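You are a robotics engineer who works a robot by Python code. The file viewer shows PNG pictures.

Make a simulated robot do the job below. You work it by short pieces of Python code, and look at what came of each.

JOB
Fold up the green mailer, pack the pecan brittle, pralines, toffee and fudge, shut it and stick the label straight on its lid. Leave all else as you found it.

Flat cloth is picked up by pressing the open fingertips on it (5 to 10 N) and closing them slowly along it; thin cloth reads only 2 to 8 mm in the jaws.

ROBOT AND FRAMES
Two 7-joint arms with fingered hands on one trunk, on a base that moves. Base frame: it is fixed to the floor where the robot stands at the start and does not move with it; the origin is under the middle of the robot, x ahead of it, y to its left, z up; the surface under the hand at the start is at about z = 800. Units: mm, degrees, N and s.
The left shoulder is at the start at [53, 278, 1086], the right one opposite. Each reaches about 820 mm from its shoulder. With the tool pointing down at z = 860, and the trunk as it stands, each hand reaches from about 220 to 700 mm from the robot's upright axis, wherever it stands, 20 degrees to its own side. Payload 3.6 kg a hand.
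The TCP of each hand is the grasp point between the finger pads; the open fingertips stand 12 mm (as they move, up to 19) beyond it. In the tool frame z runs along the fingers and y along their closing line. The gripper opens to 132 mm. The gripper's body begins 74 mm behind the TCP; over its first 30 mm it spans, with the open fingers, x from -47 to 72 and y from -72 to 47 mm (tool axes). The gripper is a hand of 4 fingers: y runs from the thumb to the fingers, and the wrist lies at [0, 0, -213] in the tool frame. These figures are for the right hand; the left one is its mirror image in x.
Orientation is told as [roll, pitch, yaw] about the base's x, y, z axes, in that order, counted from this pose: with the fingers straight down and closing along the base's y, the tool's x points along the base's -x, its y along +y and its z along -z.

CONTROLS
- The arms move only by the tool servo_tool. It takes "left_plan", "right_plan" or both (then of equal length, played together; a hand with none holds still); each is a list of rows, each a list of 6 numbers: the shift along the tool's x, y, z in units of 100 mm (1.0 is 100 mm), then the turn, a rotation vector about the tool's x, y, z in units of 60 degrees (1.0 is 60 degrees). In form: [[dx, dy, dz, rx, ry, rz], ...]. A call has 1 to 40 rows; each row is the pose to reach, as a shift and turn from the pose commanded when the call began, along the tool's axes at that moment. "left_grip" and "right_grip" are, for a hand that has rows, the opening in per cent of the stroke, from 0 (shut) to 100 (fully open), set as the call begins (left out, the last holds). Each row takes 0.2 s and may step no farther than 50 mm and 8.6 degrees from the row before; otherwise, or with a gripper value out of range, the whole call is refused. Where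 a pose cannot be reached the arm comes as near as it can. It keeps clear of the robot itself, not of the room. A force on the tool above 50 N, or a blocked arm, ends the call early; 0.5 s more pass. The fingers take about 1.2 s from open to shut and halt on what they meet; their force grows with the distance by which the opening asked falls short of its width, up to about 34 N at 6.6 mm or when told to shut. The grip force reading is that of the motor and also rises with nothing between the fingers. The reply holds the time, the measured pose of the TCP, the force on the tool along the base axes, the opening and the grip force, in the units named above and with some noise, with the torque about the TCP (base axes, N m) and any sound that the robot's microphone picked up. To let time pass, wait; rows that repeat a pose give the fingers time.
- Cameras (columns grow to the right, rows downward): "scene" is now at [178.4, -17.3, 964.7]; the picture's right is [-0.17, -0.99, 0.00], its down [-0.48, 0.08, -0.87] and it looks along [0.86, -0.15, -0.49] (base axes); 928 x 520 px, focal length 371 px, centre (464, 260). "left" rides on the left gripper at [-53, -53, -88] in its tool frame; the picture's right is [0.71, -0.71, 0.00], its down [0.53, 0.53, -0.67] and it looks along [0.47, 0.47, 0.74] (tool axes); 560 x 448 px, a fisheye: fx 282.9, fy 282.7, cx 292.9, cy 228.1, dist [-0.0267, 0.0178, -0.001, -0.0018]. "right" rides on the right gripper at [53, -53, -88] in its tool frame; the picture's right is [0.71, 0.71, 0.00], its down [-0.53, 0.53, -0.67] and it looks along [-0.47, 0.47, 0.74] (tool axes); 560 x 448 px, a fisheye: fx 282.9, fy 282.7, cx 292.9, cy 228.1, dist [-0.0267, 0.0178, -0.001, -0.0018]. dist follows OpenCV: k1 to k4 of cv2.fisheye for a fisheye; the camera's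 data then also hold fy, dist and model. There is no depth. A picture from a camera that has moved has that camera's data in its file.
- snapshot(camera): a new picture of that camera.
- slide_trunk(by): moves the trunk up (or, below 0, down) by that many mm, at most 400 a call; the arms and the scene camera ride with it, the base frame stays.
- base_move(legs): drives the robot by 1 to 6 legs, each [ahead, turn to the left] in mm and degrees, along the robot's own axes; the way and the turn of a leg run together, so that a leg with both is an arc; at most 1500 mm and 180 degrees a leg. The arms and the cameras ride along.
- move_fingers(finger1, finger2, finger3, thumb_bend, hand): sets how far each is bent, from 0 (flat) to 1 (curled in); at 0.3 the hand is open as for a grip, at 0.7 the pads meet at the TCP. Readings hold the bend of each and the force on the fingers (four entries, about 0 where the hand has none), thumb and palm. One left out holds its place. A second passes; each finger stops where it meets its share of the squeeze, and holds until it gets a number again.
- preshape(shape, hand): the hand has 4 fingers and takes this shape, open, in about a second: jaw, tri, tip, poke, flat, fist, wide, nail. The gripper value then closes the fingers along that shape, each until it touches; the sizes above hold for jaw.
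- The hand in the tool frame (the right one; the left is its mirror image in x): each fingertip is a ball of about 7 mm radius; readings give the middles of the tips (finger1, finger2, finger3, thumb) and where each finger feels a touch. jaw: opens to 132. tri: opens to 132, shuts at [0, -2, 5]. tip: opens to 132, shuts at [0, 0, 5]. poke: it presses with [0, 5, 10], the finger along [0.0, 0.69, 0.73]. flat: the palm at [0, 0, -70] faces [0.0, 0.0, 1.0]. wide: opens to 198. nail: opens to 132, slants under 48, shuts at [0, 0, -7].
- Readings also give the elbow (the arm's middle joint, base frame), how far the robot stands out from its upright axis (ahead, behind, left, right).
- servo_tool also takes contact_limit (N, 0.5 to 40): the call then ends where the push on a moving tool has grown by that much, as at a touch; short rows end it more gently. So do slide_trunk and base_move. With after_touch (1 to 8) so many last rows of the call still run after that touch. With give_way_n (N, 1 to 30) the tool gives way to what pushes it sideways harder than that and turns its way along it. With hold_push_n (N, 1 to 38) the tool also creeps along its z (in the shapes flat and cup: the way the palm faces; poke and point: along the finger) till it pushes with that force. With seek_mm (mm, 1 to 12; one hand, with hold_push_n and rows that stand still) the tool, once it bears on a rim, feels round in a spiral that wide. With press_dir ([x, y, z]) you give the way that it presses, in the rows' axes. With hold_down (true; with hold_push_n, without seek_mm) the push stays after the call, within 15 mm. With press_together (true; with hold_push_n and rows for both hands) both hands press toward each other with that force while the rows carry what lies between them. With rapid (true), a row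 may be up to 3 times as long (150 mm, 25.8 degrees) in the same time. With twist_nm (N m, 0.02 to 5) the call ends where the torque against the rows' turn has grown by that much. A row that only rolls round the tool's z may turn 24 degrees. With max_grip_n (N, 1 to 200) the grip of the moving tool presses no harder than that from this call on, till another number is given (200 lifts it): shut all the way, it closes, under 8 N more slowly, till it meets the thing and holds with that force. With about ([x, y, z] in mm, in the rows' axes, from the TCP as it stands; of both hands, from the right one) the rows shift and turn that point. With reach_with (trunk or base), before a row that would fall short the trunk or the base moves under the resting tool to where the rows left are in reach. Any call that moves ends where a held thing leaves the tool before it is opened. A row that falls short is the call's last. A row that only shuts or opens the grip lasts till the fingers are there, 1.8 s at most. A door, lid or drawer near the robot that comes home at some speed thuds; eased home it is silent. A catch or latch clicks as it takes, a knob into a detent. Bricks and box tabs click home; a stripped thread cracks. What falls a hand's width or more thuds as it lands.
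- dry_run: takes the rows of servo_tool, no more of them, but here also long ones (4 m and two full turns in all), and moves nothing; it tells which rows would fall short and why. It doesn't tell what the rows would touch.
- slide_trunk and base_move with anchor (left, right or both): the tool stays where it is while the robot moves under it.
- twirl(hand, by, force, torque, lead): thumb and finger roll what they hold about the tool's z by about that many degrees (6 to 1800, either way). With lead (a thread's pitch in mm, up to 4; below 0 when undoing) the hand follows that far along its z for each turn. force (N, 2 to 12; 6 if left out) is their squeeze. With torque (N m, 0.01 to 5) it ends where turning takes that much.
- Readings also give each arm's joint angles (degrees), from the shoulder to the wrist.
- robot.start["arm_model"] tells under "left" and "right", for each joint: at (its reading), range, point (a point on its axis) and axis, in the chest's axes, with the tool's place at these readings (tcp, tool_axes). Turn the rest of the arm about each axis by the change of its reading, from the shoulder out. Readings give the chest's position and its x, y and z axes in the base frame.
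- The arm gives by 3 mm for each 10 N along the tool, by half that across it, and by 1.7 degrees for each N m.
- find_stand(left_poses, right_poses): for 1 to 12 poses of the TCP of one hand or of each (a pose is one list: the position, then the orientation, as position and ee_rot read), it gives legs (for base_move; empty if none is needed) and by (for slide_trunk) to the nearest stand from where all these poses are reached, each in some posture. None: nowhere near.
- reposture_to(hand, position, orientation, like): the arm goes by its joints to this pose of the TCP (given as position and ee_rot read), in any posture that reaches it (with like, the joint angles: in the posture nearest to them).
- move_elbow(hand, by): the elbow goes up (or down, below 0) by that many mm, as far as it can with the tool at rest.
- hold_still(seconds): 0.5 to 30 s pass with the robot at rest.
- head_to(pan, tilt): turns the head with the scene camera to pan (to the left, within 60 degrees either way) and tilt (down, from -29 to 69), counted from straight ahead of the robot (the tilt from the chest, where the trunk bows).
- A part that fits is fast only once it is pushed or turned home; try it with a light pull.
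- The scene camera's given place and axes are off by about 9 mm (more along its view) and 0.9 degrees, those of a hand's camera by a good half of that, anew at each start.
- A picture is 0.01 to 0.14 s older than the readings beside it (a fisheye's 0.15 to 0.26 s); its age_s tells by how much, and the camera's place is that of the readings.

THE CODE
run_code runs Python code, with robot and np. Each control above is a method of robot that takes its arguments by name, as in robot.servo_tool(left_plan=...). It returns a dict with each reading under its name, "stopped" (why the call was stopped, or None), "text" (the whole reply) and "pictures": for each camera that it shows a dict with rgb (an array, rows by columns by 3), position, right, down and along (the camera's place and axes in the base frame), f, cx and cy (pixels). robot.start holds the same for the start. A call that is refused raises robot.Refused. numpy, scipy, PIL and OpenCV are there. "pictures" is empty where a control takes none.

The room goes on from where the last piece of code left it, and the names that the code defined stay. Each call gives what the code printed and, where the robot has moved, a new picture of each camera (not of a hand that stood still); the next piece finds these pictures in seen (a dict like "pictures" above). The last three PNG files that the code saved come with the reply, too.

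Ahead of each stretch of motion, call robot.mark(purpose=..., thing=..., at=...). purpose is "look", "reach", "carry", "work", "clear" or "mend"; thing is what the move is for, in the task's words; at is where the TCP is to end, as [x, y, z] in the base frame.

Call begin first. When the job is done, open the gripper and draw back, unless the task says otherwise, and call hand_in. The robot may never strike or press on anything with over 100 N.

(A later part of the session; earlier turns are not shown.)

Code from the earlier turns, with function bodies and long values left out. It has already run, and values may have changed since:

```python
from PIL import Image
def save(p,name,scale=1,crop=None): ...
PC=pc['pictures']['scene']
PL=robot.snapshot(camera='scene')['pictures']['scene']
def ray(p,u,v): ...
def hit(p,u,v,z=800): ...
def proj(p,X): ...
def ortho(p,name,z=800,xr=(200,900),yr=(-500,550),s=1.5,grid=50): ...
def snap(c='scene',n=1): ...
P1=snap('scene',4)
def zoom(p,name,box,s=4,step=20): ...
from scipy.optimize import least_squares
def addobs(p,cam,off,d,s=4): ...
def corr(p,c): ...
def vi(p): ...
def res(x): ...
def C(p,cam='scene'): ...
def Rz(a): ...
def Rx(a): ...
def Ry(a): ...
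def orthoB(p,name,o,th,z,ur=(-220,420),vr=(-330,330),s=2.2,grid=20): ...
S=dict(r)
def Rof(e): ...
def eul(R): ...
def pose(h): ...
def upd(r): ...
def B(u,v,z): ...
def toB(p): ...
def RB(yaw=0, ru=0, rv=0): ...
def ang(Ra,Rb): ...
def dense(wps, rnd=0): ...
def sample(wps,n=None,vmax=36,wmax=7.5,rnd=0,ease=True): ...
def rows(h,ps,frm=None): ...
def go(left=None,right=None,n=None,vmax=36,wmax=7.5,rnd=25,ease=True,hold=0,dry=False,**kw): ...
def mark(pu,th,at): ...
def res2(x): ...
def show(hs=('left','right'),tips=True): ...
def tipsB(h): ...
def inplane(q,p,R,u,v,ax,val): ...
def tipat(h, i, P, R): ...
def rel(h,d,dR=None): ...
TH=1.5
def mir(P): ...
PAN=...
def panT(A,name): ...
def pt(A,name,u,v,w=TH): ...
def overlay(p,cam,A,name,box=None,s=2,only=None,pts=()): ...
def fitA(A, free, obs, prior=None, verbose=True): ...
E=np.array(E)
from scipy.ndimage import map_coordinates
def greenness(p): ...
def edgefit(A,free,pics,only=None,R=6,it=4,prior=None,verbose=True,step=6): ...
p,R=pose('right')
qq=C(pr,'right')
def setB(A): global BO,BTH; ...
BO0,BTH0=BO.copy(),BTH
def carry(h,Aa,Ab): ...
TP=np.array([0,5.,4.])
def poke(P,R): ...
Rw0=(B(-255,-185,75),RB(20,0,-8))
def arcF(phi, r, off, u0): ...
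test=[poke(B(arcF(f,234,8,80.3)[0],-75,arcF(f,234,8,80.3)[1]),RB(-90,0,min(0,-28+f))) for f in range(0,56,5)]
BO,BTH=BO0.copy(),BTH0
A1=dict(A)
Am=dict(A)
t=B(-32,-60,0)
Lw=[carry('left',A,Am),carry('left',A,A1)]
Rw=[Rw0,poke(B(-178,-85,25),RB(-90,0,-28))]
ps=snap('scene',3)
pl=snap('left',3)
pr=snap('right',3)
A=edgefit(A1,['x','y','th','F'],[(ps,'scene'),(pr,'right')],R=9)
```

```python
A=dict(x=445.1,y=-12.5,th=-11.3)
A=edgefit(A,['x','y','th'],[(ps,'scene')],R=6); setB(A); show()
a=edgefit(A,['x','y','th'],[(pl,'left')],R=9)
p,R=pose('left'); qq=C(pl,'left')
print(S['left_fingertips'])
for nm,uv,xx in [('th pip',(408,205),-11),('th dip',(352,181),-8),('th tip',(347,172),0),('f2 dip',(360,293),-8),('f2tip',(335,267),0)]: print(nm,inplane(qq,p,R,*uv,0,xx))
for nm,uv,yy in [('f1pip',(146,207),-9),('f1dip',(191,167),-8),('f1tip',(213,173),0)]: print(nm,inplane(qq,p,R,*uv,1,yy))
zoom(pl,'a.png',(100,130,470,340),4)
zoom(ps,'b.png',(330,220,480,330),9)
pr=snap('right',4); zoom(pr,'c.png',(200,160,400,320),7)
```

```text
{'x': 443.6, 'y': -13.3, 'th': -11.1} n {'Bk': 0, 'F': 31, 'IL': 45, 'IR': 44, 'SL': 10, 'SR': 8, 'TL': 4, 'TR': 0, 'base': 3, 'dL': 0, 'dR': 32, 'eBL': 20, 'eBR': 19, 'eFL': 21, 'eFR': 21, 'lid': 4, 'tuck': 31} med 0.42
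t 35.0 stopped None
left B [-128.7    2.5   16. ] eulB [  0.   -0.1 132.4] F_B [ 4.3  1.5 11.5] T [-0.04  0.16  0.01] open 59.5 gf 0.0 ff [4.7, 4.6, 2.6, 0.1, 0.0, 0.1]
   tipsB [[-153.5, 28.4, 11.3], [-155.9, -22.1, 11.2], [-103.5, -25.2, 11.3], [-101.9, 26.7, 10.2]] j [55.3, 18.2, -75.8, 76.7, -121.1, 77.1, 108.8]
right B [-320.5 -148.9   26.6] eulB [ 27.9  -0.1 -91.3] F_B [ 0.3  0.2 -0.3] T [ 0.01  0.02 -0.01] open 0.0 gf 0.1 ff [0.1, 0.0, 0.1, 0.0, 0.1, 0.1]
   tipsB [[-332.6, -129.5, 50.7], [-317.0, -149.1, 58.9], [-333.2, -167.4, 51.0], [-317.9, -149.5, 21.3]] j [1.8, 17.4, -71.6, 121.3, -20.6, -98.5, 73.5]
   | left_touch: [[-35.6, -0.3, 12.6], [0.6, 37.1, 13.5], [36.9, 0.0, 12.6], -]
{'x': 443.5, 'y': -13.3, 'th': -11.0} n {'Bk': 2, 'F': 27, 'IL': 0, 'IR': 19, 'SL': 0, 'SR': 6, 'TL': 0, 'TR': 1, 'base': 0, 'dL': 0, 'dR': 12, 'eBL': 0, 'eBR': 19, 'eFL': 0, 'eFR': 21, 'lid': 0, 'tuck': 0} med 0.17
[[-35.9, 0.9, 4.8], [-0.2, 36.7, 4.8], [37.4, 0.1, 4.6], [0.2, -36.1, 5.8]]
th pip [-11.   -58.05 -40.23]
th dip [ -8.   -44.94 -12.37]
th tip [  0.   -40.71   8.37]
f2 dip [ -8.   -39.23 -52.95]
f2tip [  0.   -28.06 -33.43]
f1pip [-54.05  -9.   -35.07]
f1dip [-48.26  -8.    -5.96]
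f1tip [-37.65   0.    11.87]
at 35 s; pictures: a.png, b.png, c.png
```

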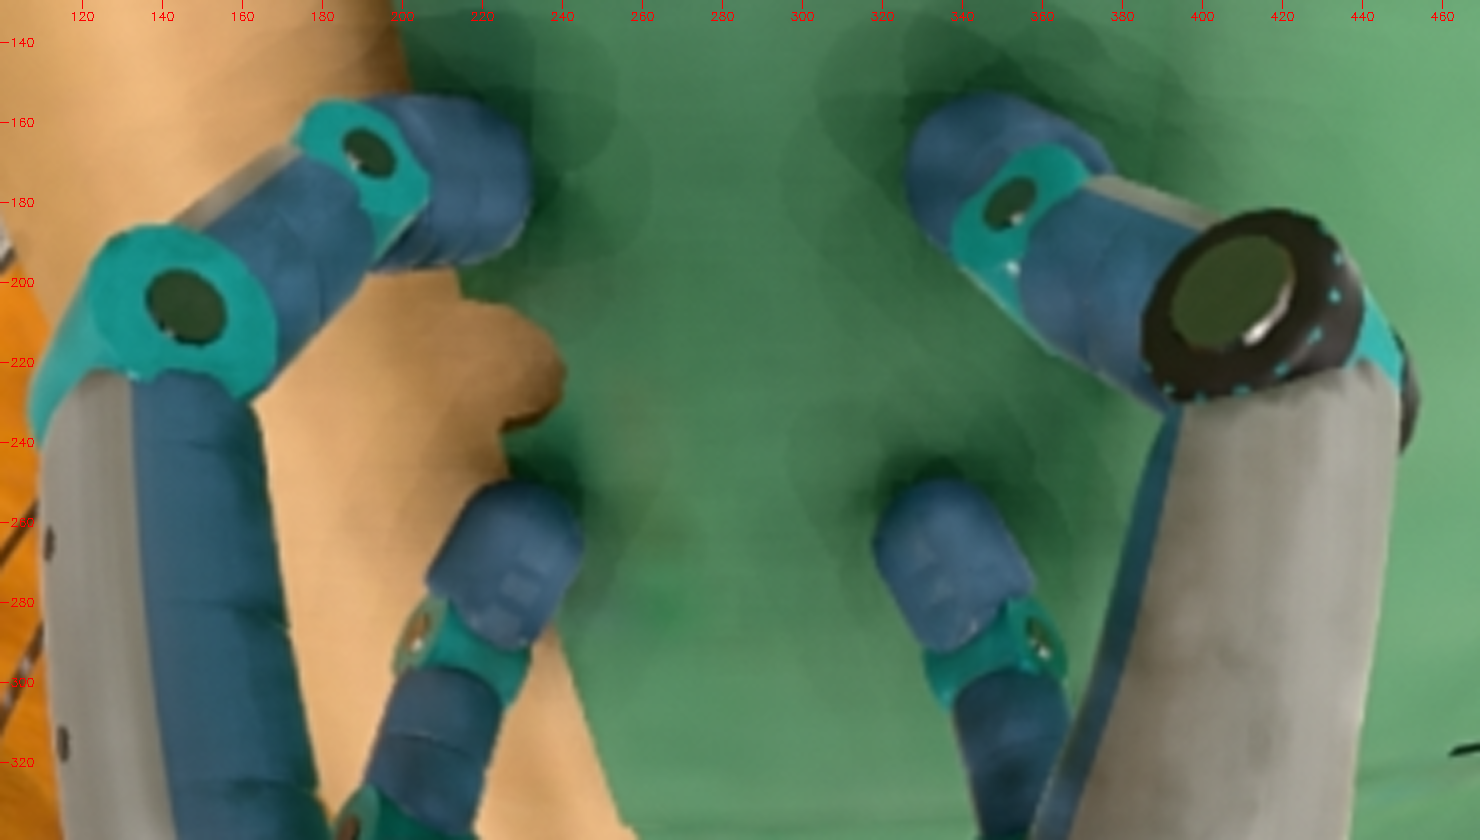

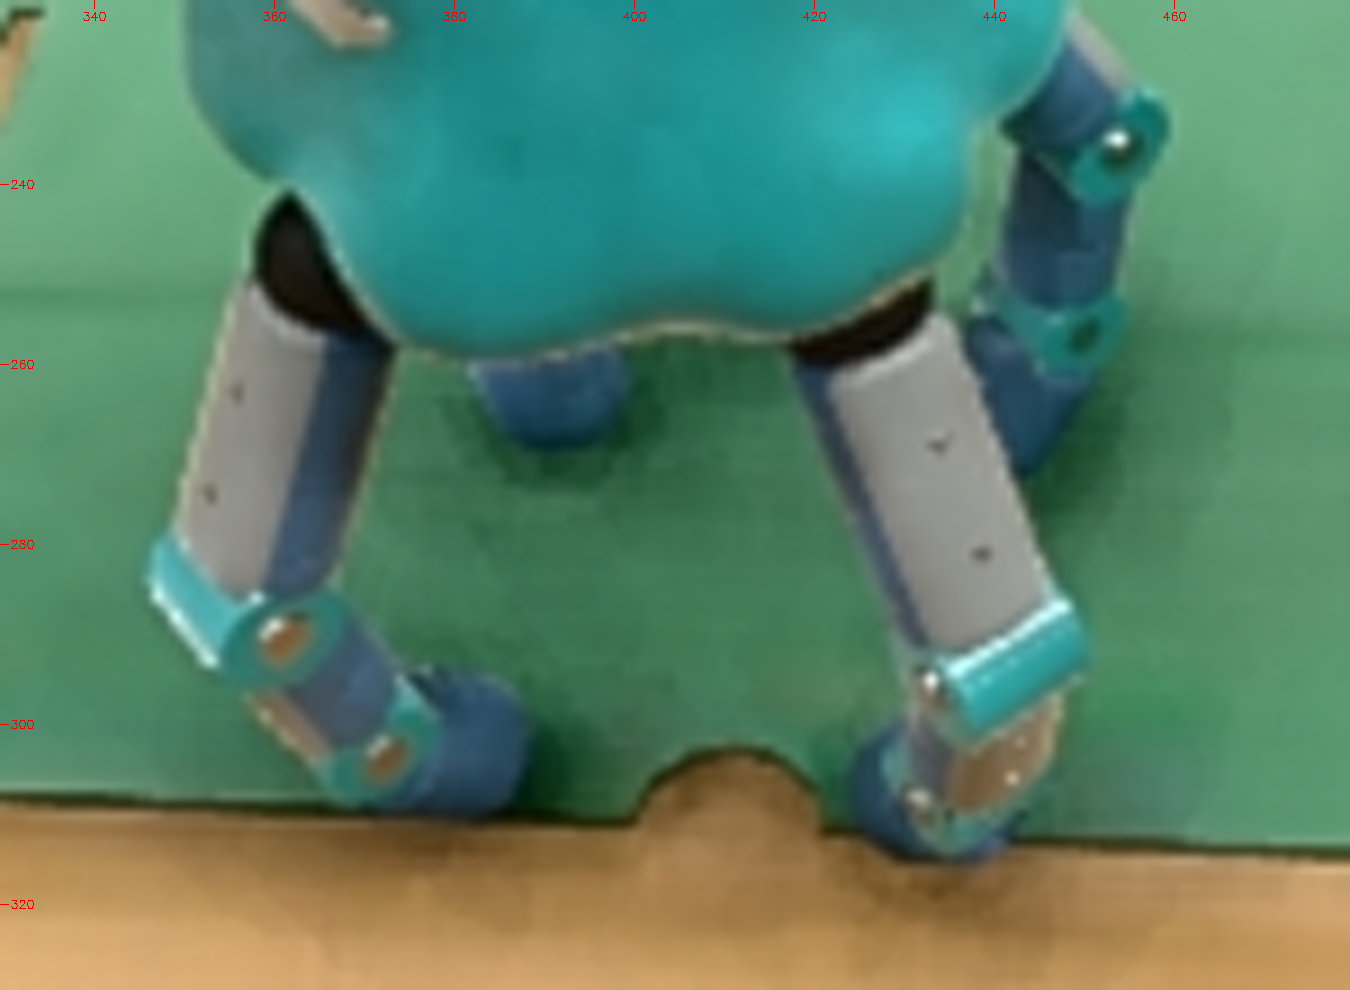

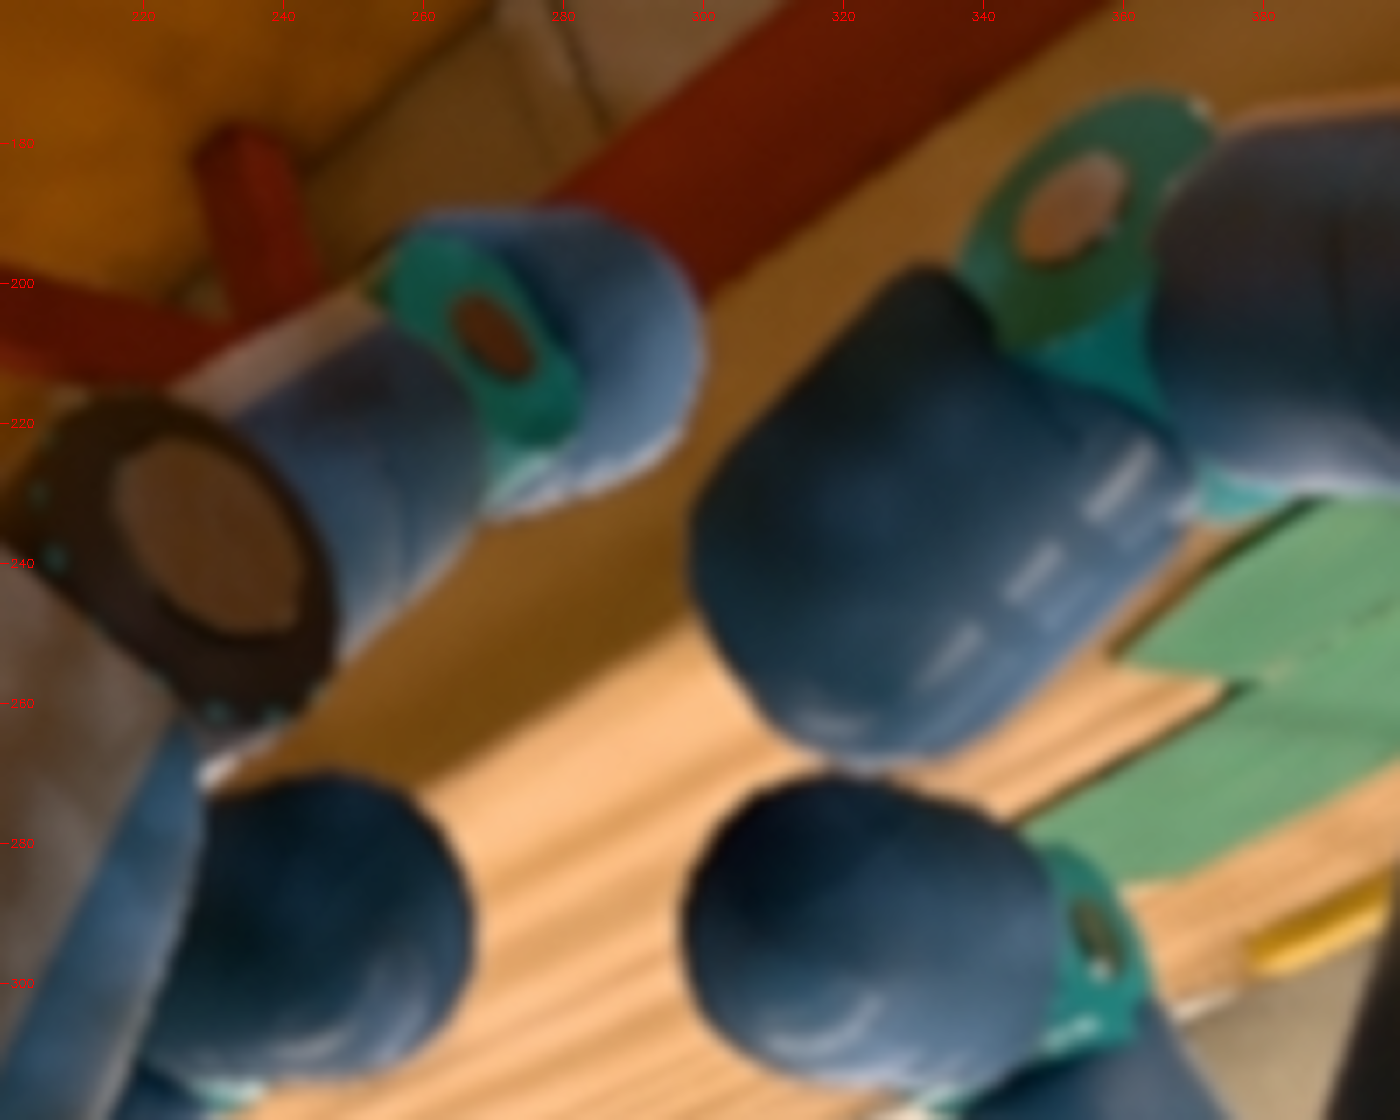

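```python
print(S['right_fingertips'],S['right_bend'])
mark('mend','green mailer',B(-22,45,8))
go(left=[rel('left',(5,2,16)),(B(-22,45,26),RB(135))],left_grip=100,rnd=10)
upd(robot.move_fingers(finger1=0.1,finger2=0.1,finger3=0.1,thumb_bend=0.1,hand='left')); print(S['left_fingertips'])
zt=np.mean([t[2] for t in S['left_fingertips']])
go(left=[(B(-22,45,zt+7+1.5+4),RB(135))],vmax=10)
upd(robot.servo_tool(left_plan=[[0,0,0,0,0,0]]*3,hold_push_n=10)); show(['left'])
mark('carry','green mailer',B(-32,25,8))
go(left=[rel('left',(-8,-20,0))],vmax=8,hold=2); show(['left'])
ps=snap('scene',2); a=edgefit(A,['x','y','th'],[(ps,'scene')],R=8)
overlay(ps,'scene',A,'a.png',(160,60,760,420),2.5)
```

```text
[[19.1, 0.2, -27.2], [-0.2, 18.2, -26.9], [-18.8, 0.6, -27.2], [-0.6, -0.1, 5.9]] [0.77, 0.77, 0.77, 0.91]
[[-92.3, 0.1, -7.3], [-0.2, 91.9, -5.7], [93.1, -0.3, -7.2], [-0.7, -91.3, -7.9]]
t 39.6 stopped None
left B [-23.6  44.7   0.4] eulB [  0.    0.2 135.1] F_B [ 0.1  2.1 10.5] T [0.01 0.05 0.  ] open 116.7 gf 4.9 ff [2.9, 2.8, 2.4, 0.0, 2.2, 0.0]
   tipsB [[-89.5, 111.5, 8.4], [-89.8, -20.9, 8.0], [43.2, -21.9, 7.3], [41.5, 110.6, 8.1]] j [61.1, 8.8, -71.0, 38.8, -112.7, 69.0, 83.6]
   | left_mean force: [0.02, 0.66, 5.64] | left_touch: [[-93.1, 0.0, -2.5], [-0.2, 92.9, -2.5], [94.0, 0.4, -0.8], [-0.2, -93.0, -3.3]] | right_mean force: [-0.08, -0.08, 0.03]
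t 41.5 stopped None
left B [-31.5  25.    0.8] eulB [  0.4  -0.4 135. ] F_B [ 0.4  3.  10.6] T [ 0.13  0.59 -0.16] open 117.1 gf 5.8 ff [5.5, 4.3, 0.0, 0.0, 1.3, 0.1]
   tipsB [[-97.1, 90.9, 7.6], [-97.0, -41.1, 7.9], [38.5, -44.1, 10.2], [34.8, 91.8, 7.8]] j [61.6, 6.4, -71.4, 37.9, -112.8, 69.6, 85.1]
   | left_mean force: [2.14, 2.74, 9.4] | left_touch: [[-91.6, -0.5, -1.6], [0.1, 92.4, -1.4], -, [0.2, -94.5, -2.9]] | right_mean force: [0.05, 0.08, 0.03]
{'x': 439.8, 'y': -19.4, 'th': -10.7} n {'Bk': 0, 'F': 38, 'IL': 44, 'IR': 44, 'SL': 13, 'SR': 7, 'TL': 0, 'TR': 0, 'base': 0, 'dL': 23, 'dR': 32, 'eBL': 4, 'eBR': 18, 'eFL': 21, 'eFR': 21, 'lid': 3, 'tuck': 37} med 0.42
at 41 s; pictures: scene, left, a.png
```

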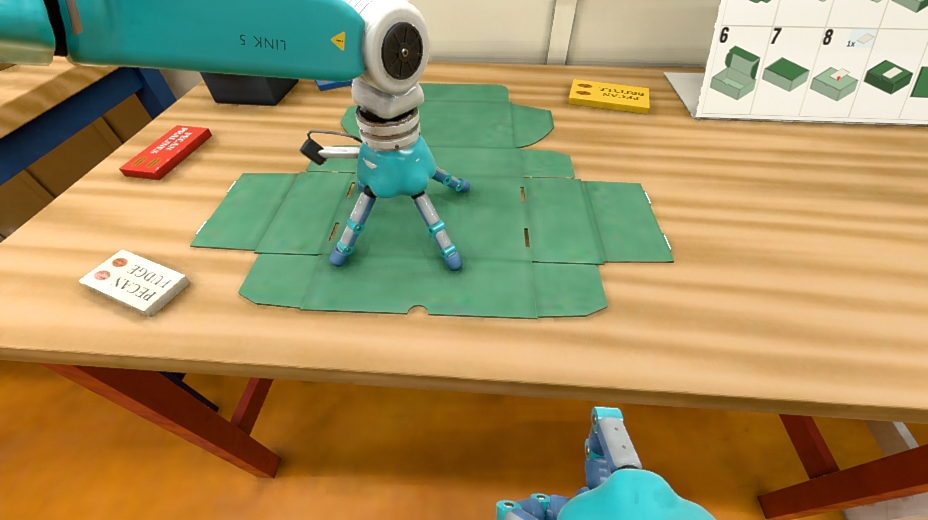

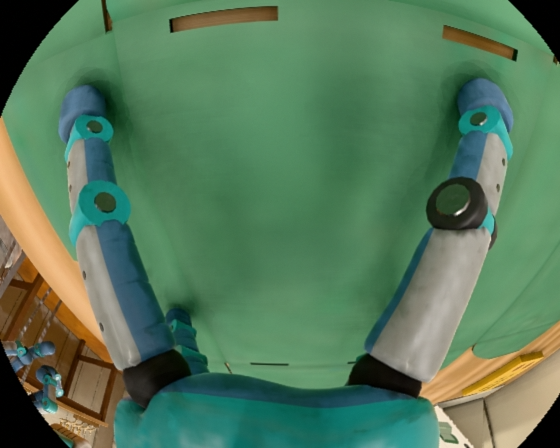

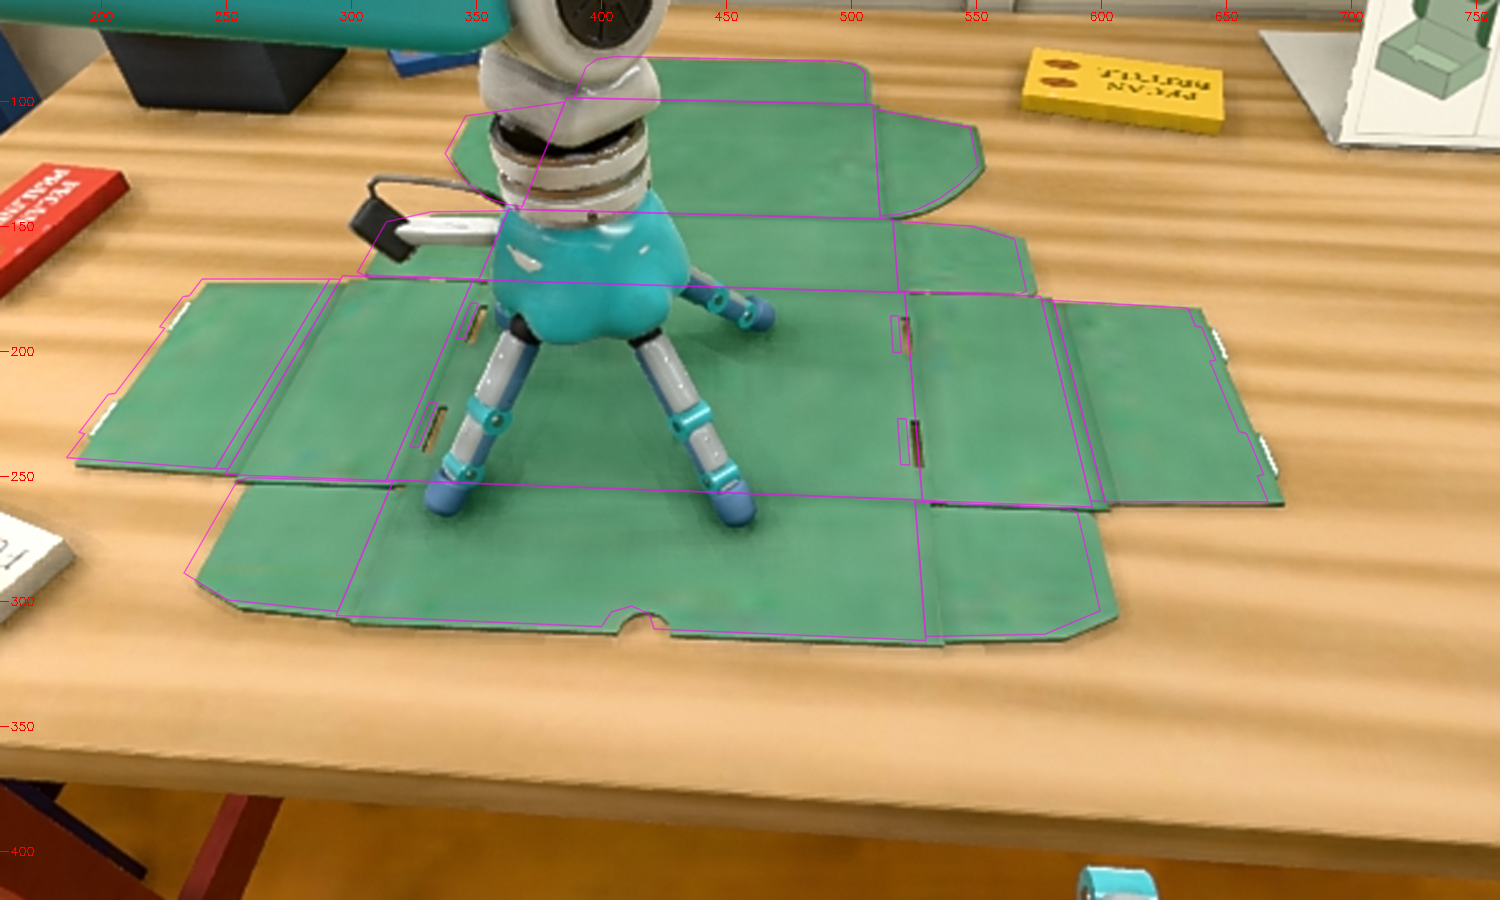

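```python
A=a; Aprev=dict(A); p0=pose('left')[0]
mark('carry','green mailer',rel('left',(-14,-26,0))[0])
go(left=[rel('left',(-14,-26,0))],n=14,hold=2,ease=False,hold_push_n=20); show(['left'])
ps=snap('scene',2)
def searchfit(A,dx,dy,pics,free=('x','y','th')):
    best=None
    for f in np.linspace(0,1,5):
        a=dict(A); a['x']+=dx*f; a['y']+=dy*f
        g,teal,s=greenness(pics[0][0]); q=C(*pics[0]); sc=0
        for k in ('IL','IR','eFL','eFR','dR','F','tuck'):
            P=np.array(PAN[k][2],float); c=P.mean(0)
            for u,v in c+(P-c)*0.92:
                uv=proj(q,pt(a,k,u,v)); 
                if 0<uv[0]<g.shape[1]-1 and 0<uv[1]<g.shape[0]-1: sc+=g[int(uv[1]),int(uv[0])]>0.05
        if best is None or sc>best[0]: best=(sc,a)
    return edgefit(best[1],list(free),pics,R=8)
d=pose('left')[0]-p0
A=searchfit(A,d[0],d[1],[(ps,'scene')]); print('hand',d,'blank',A['x']-Aprev['x'],A['y']-Aprev['y'])
overlay(ps,'scene',A,'a.png',(160,60,760,420),2.5)
```

```text
t 44.9 stopped None
left B [-41.6   1.2  -2.8] eulB [  1.1   0.2 135.1] F_B [ 2.8  7.  18.3] T [-0.43  0.52 -0.11] open 124.1 gf 9.6 ff [0.9, 12.3, 0.0, 0.0, 5.0, 0.1]
   tipsB [[-111.5, 70.7, 9.0], [-107.6, -65.0, 6.9], [29.2, -68.7, 10.0], [28.4, 70.5, 7.1]] j [61.3, 4.1, -71.7, 37.9, -113.2, 69.1, 87.3]
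   | left_mean force: [5.01, 6.96, 20.02] | left_touch: [[-98.7, -0.8, -6.1], [-0.6, 94.1, -4.4], -, [0.0, -97.8, -8.0]] | right_mean force: [0.13, 0.16, 0.2]
{'x': 433.1, 'y': -29.0, 'th': -10.5} n {'Bk': 2, 'F': 38, 'IL': 44, 'IR': 45, 'SL': 15, 'SR': 7, 'TL': 0, 'TR': 0, 'base': 0, 'dL': 31, 'dR': 32, 'eBL': 12, 'eBR': 20, 'eFL': 21, 'eFR': 21, 'lid': 3, 'tuck': 32} med 0.36
hand [-14.5 -21.4  -3.6] blank -6.647506053765767 -9.595513428875062
at 45 s; pictures: scene, left, a.png
```

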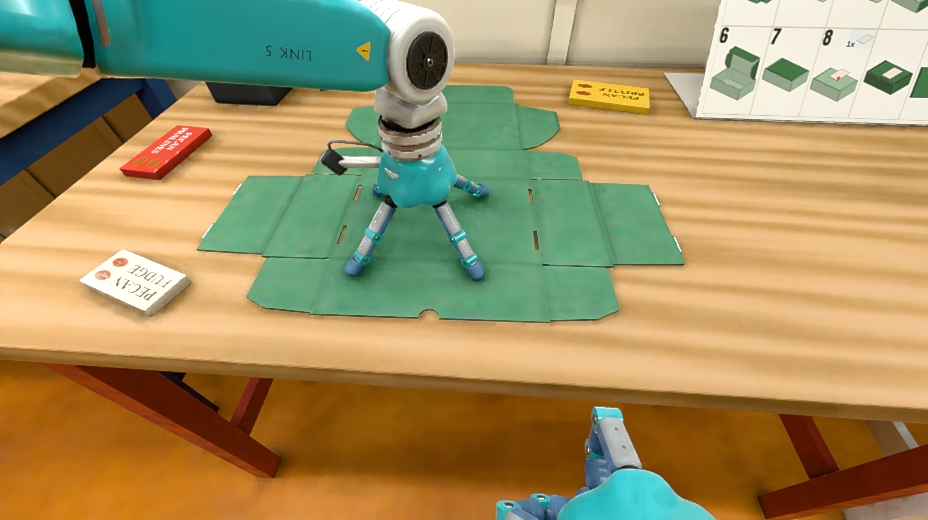

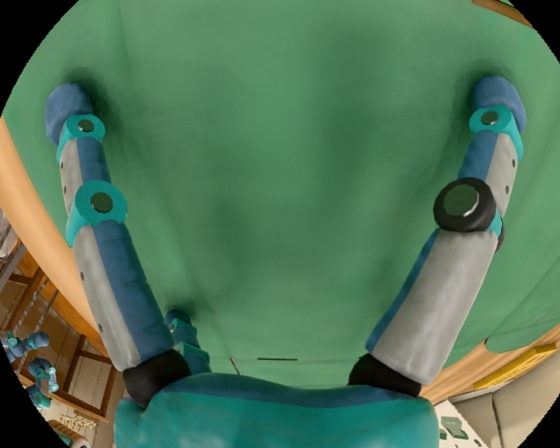

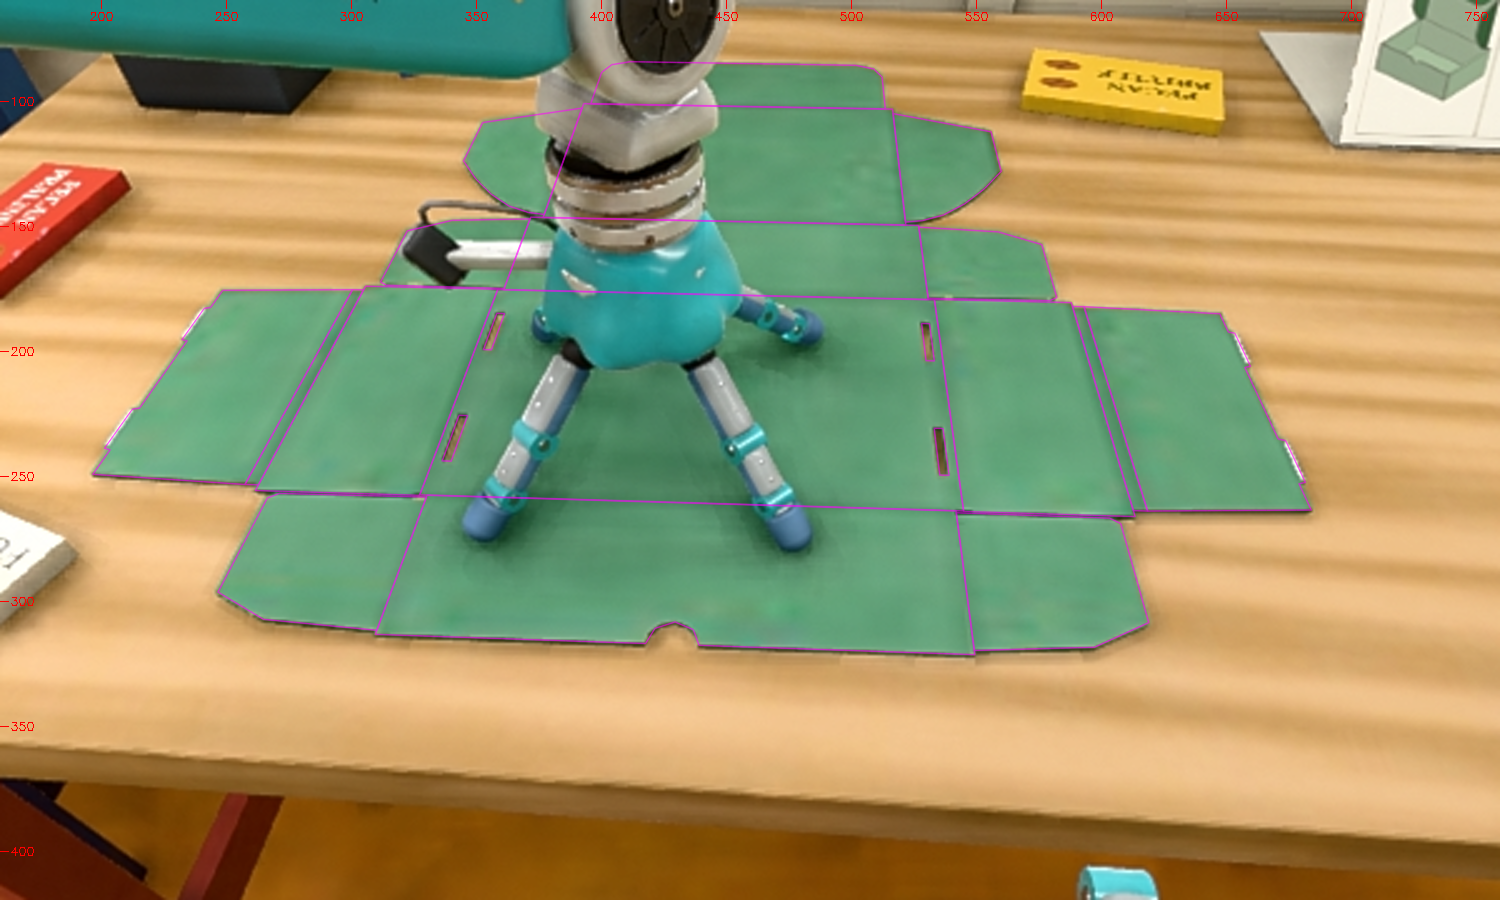

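```python
setB(A)
im=[zoom(P1,None,b,6,10) for b in [(85,280,225,385),(145,135,285,210)]]
im2=[zoom(P1,None,b,6,10) for b in [(345,70,485,145),(630,100,770,205)]]
Image.fromarray(np.hstack([np.vstack(im),np.vstack(im2)])).save('a.png')
im=[zoom(PL,None,b,6,10) for b in [(360,230,500,320),(460,170,600,220)]]
im2=[zoom(PL,None,(680,170,820,220),6,10),zoom(PC,None,(260,250,400,340),6,10)]
Image.fromarray(np.hstack([np.vstack(im),np.vstack(im2)])).save('b.png')
print([toB(e).round(1) for e in E])
```

```text
[array([-203.8,  396.8,    0. ]), array([-209.8,  223.3,    0. ]), array([-213.2,  132.5,    0. ]), array([-218.6,  -27.8,    0. ])]
at 45 s; pictures: a.png, b.png
```

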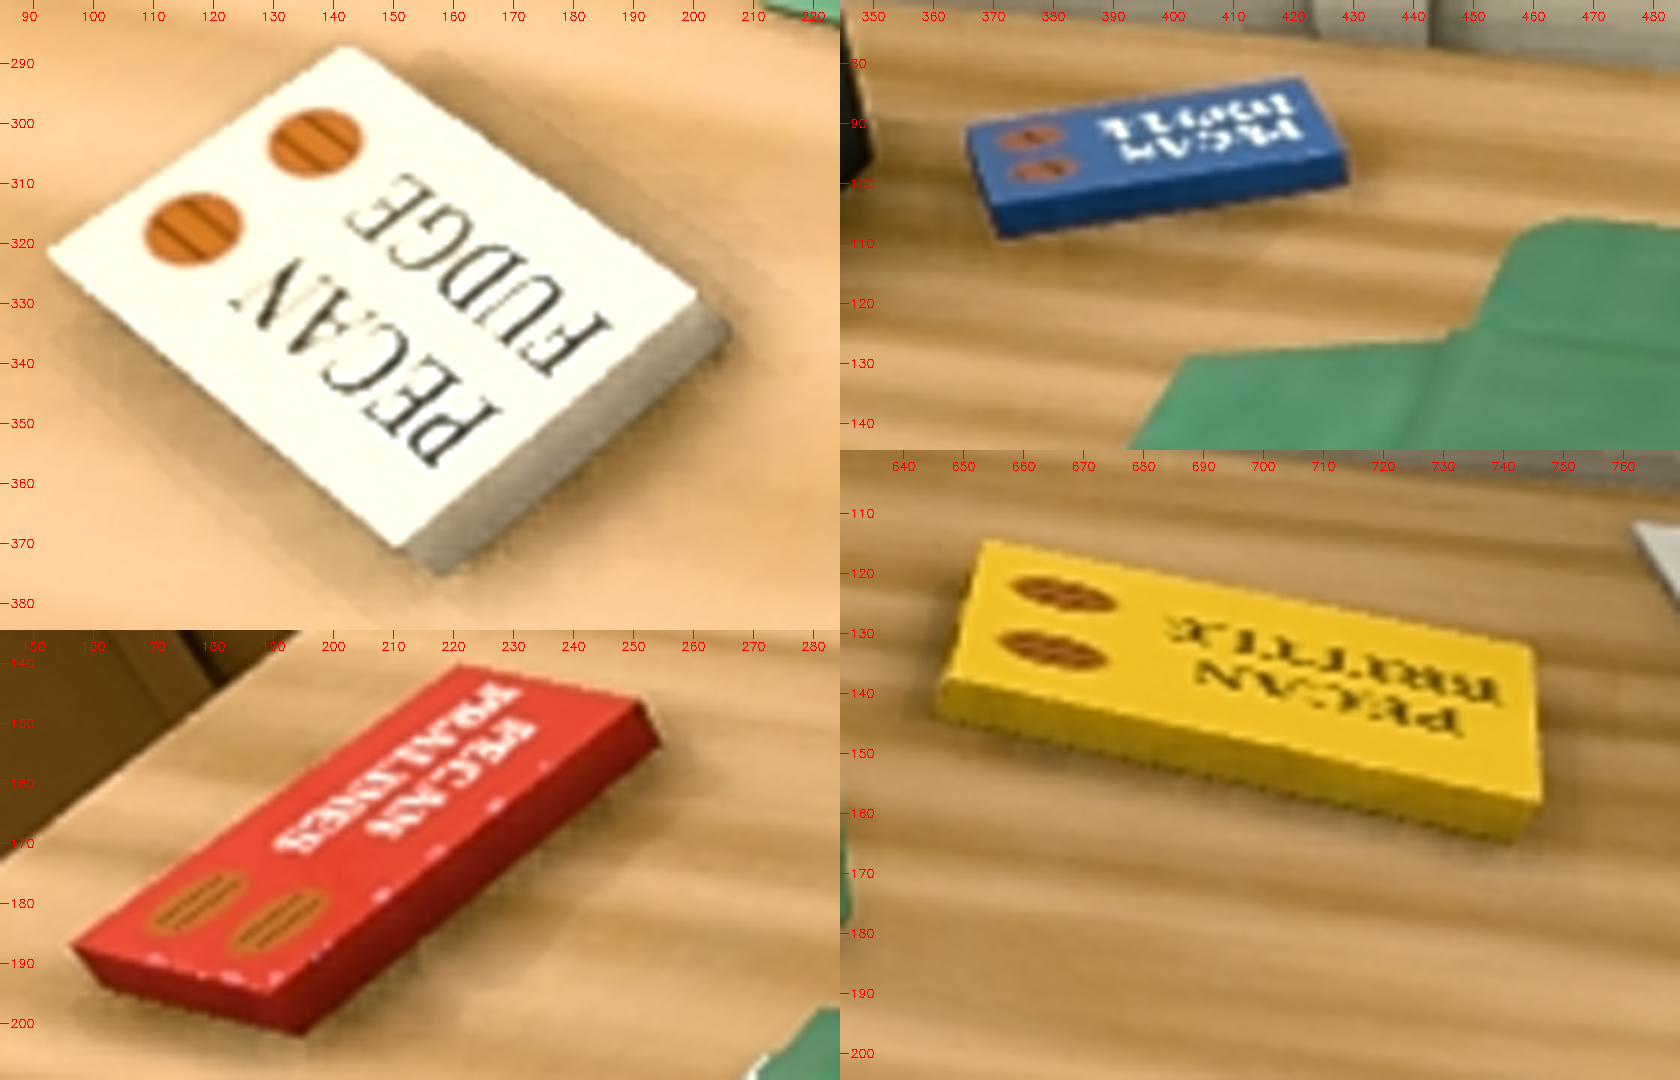

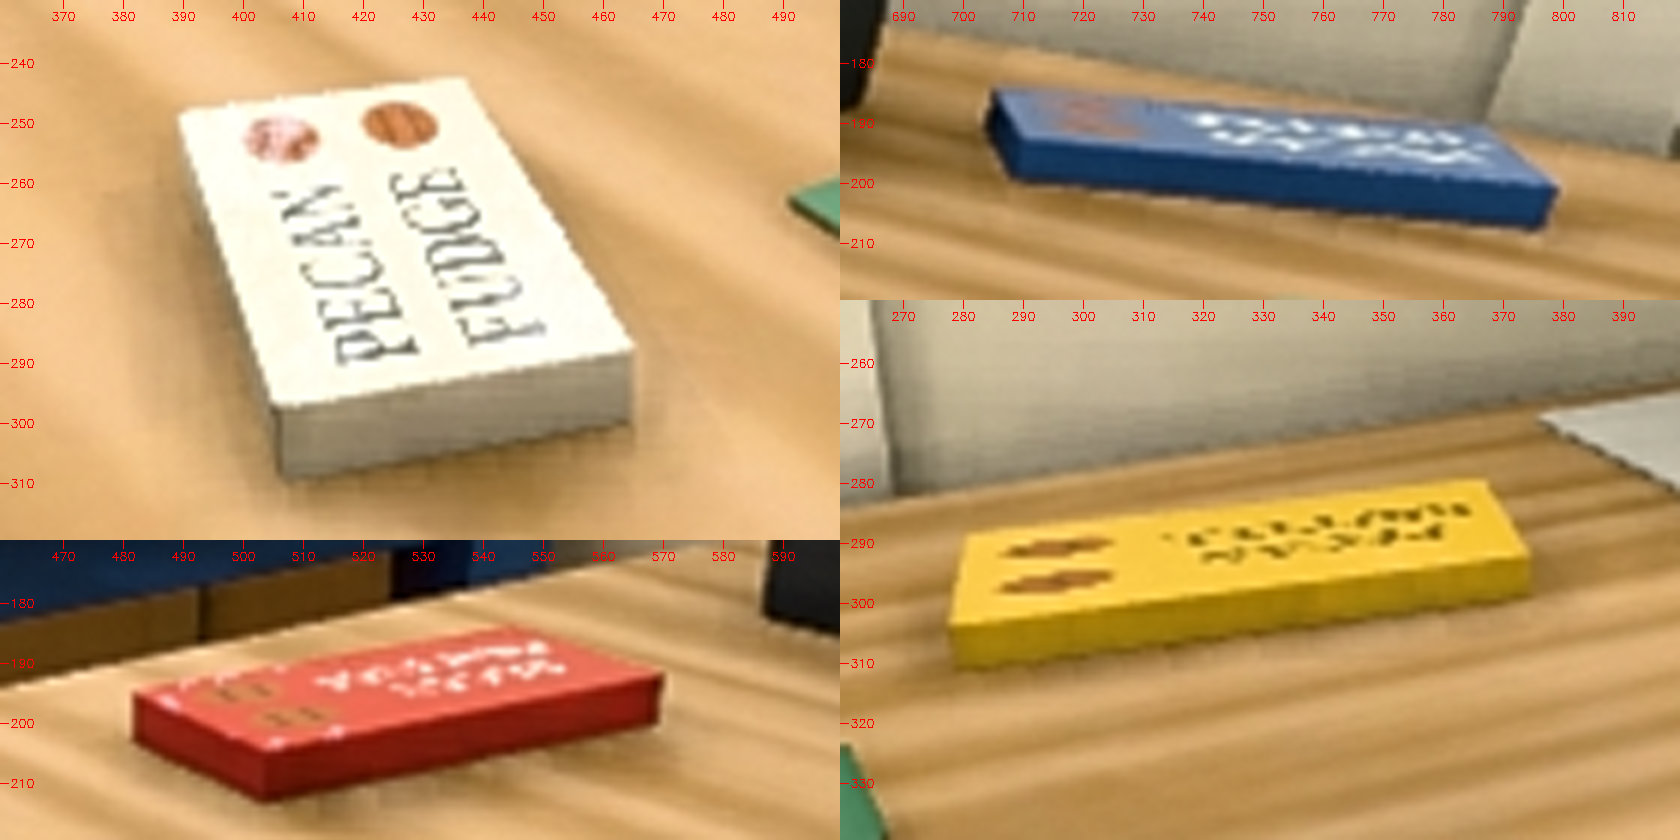

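```python
def boxc(b,i,j,k): return np.array([b[0],b[1],800])+Rz(b[2])@np.array([i*b[3]/2,j*b[4]/2,k*b[5]])
def fitbox(obs,b0):
    f=lambda b: np.concatenate([proj(C(p,c),boxc(b,*ijk))-uv for p,c,ijk,uv in obs])
    s=least_squares(f,b0); print(s.x.round(1),'rms',np.sqrt(np.mean(s.fun**2)).round(2)); return s.x
def z6(o,x,y,ox=0,oy=0): return np.array([o[0]+(x-ox)/6,o[1]+(y-oy)/6])
SW={}
# i along the length (+ toward the pecan pictures), j to its left
o=(85,280);o2=(360,230)
SW['fudge']=fitbox([(P1,'scene',(1,-1,1),z6(o,347,44)),(P1,'scene',(1,1,1),z6(o,44,252)),(P1,'scene',(-1,1,1),z6(o,398,548)),(P1,'scene',(-1,-1,1),z6(o,699,292)),(P1,'scene',(-1,-1,0),z6(o,733,333)),(P1,'scene',(-1,1,0),z6(o,442,578)),
 (PL,'scene',(1,1,1),z6(o2,177,110)),(PL,'scene',(1,-1,1),z6(o2,465,76)),(PL,'scene',(-1,-1,1),z6(o2,635,346)),(PL,'scene',(-1,1,1),z6(o2,273,408)),(PL,'scene',(-1,-1,0),z6(o2,633,422)),(PL,'scene',(-1,1,0),z6(o2,283,484))],[370,320,60,100,50,15])
o=(145,135);o2=(460,170)
SW['pralines']=fitbox([(P1,'scene',(-1,-1,1),z6(o,458,662,0,630)),(P1,'scene',(-1,1,1),z6(o,641,699,0,630)),(P1,'scene',(-1,1,0),z6(o,663,745,0,630)),(P1,'scene',(1,-1,1),z6(o,69,946,0,630)),(P1,'scene',(1,1,1),z6(o,273,993,0,630)),(P1,'scene',(1,1,0),z6(o,302,1037,0,630)),
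 (PL,'scene',(1,-1,1),z6(o2,133,692,0,540)),(PL,'scene',(1,1,1),z6(o2,265,751,0,540)),(PL,'scene',(1,1,0),z6(o2,265,803,0,540)),(PL,'scene',(-1,1,1),z6(o2,665,675,0,540)),(PL,'scene',(-1,1,0),z6(o2,658,721,0,540))],[640,390,165,120,55,15])
o=(345,70);o2=(680,170)
SW['toffee']=fitbox([(P1,'scene',(1,-1,1),z6(o,964,129,840)),(P1,'scene',(-1,-1,1),z6(o,1303,76,840)),(P1,'scene',(-1,1,1),z6(o,1350,148,840)),(P1,'scene',(-1,1,0),z6(o,1349,185,840)),(P1,'scene',(1,1,1),z6(o,992,204,840)),(P1,'scene',(1,1,0),z6(o,997,241,840)),
 (PL,'scene',(1,-1,1),z6(o2,993,87,840)),(PL,'scene',(1,1,1),z6(o2,1022,139,840)),(PL,'scene',(1,1,0),z6(o2,1015,181,840)),(PL,'scene',(-1,1,1),z6(o2,1559,188,840)),(PL,'scene',(-1,1,0),z6(o2,1545,230,840))],[850,120,110,100,55,15])
o=(630,100);o2=(260,250)
SW['brittle']=fitbox([(P1,'scene',(1,-1,1),z6(o,984,539,840,450)),(P1,'scene',(-1,-1,1),z6(o,1533,648,840,450)),(P1,'scene',(-1,1,1),z6(o,1543,802,840,450)),(P1,'scene',(-1,1,0),z6(o,1518,845,840,450)),(P1,'scene',(1,1,1),z6(o,943,677,840,450)),(P1,'scene',(1,1,0),z6(o,933,715,840,450)),
 (PC,'scene',(1,-1,1),z6(o2,964,534,840,300)),(PC,'scene',(-1,-1,1),z6(o2,1484,479,840,300)),(PC,'scene',(-1,1,1),z6(o2,1531,555,840,300)),(PC,'scene',(-1,1,0),z6(o2,1531,597,840,300)),(PC,'scene',(1,1,1),z6(o2,948,625,840,300)),(PC,'scene',(1,1,0),z6(o2,952,671,840,300))],[730,-380,65,135,80,15])
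print([toB(boxc(SW['fudge'],i,j,0)).round(0) for i in(-1,1) for j in(-1,1)])
TP=np.array([-0.5,0,5.9])
RL=RB(90,0,3.5)
for i,t in enumerate(S['left_fingertips']): print(i,Rz(-BTH)@RL@np.array(t))
def tipt(t,P,R): return (np.array(P,float)-R@np.array(t,float),R)
tL=[0,-92,-7.5]
Lh=tipt(tL,B(91,211,22),RL); Rh=poke(B(92,-245,22),RB(-90,0,-14))
print(go(left=[rel('left',(0,10,25)),Lh],right=[(B(-200,-200,60),RB(-90,0,-20)),(B(60,-245,45),RB(-90,0,-14)),Rh],dry=True))
```

```text
[368.2 312.8  59.1 100.   49.9  12.5] rms 0.64
[636.3 374.  162.2 124.6  57.1  13.2] rms 0.39
[871.1 123.9 108.6 110.2  54.2  11.3] rms 0.34
[ 715.1 -374.    64.6  141.2   81.3   11.8] rms 0.24
[array([-120.,  269.,    0.]), array([-167.,  286.,    0.]), array([-85., 362.,   0.]), array([-132.,  380.,    0.])]
0 [ 0.34 98.5  12.1 ]
1 [-93.04  -0.1   13.61]
2 [  0.96 -99.6   12.46]
3 [98.74 -0.7   5.78]
every row is in reach
left fingertips at the last pose, as now bent (base frame): [[484.0, 273.0, 827.0], [373.0, 193.0, 826.0], [448.0, 77.0, 825.0], [562.0, 158.0, 821.0]]
right fingertips at the last pose, as now bent (base frame): [[476.0, -267.0, 853.0], [491.0, -290.0, 857.0], [469.0, -305.0, 853.0], [481.0, -287.0, 821.0]]
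at 45 s; pictures: scene
```

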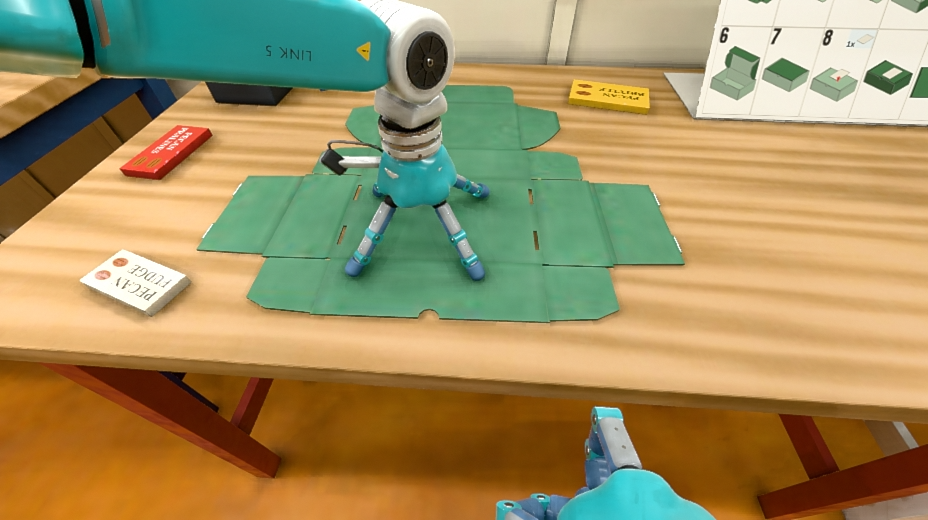

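```python
RL=RB(90,0,5)
Lh=tipt(tL,B(92,210,13),RL); Rh=poke(B(92,-245,13),RB(-90,0,-14))
mark('reach','green mailer',Lh[0])
go(left=[rel('left',(3,15,30)),tipt(tL,B(92,210,34),RL),Lh],right=[(B(-220,-200,65),RB(-90,0,-20)),poke(B(90,-245,50),RB(-90,0,-14)),Rh],rnd=22); show()
upd(robot.servo_tool(left_plan=[[0,0,0,0,0,0]]*3,right_plan=[[0,0,0,0,0,0]]*3,hold_push_n=2.5)); show()
pl=snap('left',2); pr=snap('right',2)
overlay(pl,'left',A,'a.png',None,2.5);overlay(pr,'right',A,'b.png',None,2.5)
```

```text
t 46.1 stopped stopped in row 4 (left hand): the held thing left the tool; the commanded pose is now the measured one
left B [-36.2  30.9   9.9] eulB [  0.6   0.  133.4] F_B [ 0.4 -0.4  0.7] T [-0.05  0.02 -0.01] open 120.2 gf 0.1 ff [0.1, 0.5, 0.0, 0.0, 0.0, 0.0]
   tipsB [[-102.6, 102.8, 21.1], [-94.5, -24.2, 8.7], [32.4, -41.3, 22.4], [32.1, 95.0, 16.6]] j [61.1, 9.3, -72.5, 47.0, -113.6, 71.3, 90.2]
right B [-274.6 -157.2   39.7] eulB [ 24.9   0.1 -91.1] F_B [ 0.4  0.2 -0.3] T [-0.01 -0.   -0.03] open 0.0 gf 0.0 ff [0.1, 0.1, 0.1, 0.1, 0.0, 0.0]
   tipsB [[-285.5, -137.9, 64.5], [-269.5, -157.6, 71.8], [-285.9, -175.8, 64.6], [-272.3, -157.8, 34.3]] j [5.1, 21.5, -62.9, 125.5, -9.7, -99.3, 68.3]
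   | left_touch: [-, [0.1, 81.1, 8.2], -, -] | stopped in row 4 (left hand): the held thing left the tool; the commanded pose is now the measured one
t 47.0 stopped None
left B [-35.8  30.7   8. ] eulB [  0.8   0.2 133.3] F_B [-0.4  0.7  2.2] T [-0.08  0.08  0.  ] open 120.2 gf 1.0 ff [0.1, 1.8, 0.0, 0.0, 0.0, 0.0]
   tipsB [[-102.0, 102.7, 18.8], [-94.9, -25.1, 6.8], [32.7, -41.6, 20.8], [32.6, 94.7, 14.4]] j [61.1, 9.0, -72.4, 46.3, -113.5, 71.1, 89.6]
right B [-273.8 -157.9   38.7] eulB [ 24.9   0.1 -91.1] F_B [0.  0.3 0.2] T [ 0.02  0.   -0.03] open 0.0 gf 0.0 ff [0.0, 0.0, 0.0, 0.1, 0.0, 0.0]
   tipsB [[-284.7, -138.6, 63.5], [-268.6, -158.2, 70.8], [-285.1, -176.5, 63.6], [-271.4, -158.5, 33.3]] j [5.2, 21.5, -62.7, 125.0, -9.5, -98.9, 68.2]
   | left_mean force: [-0.16, 0.34, 1.2] | left_touch: [-, [-0.3, 81.8, 6.5], -, -] | right_mean force: [0.1, 0.01, -0.07]
at 47 s; pictures: scene, right, left, a.png, b.png
```

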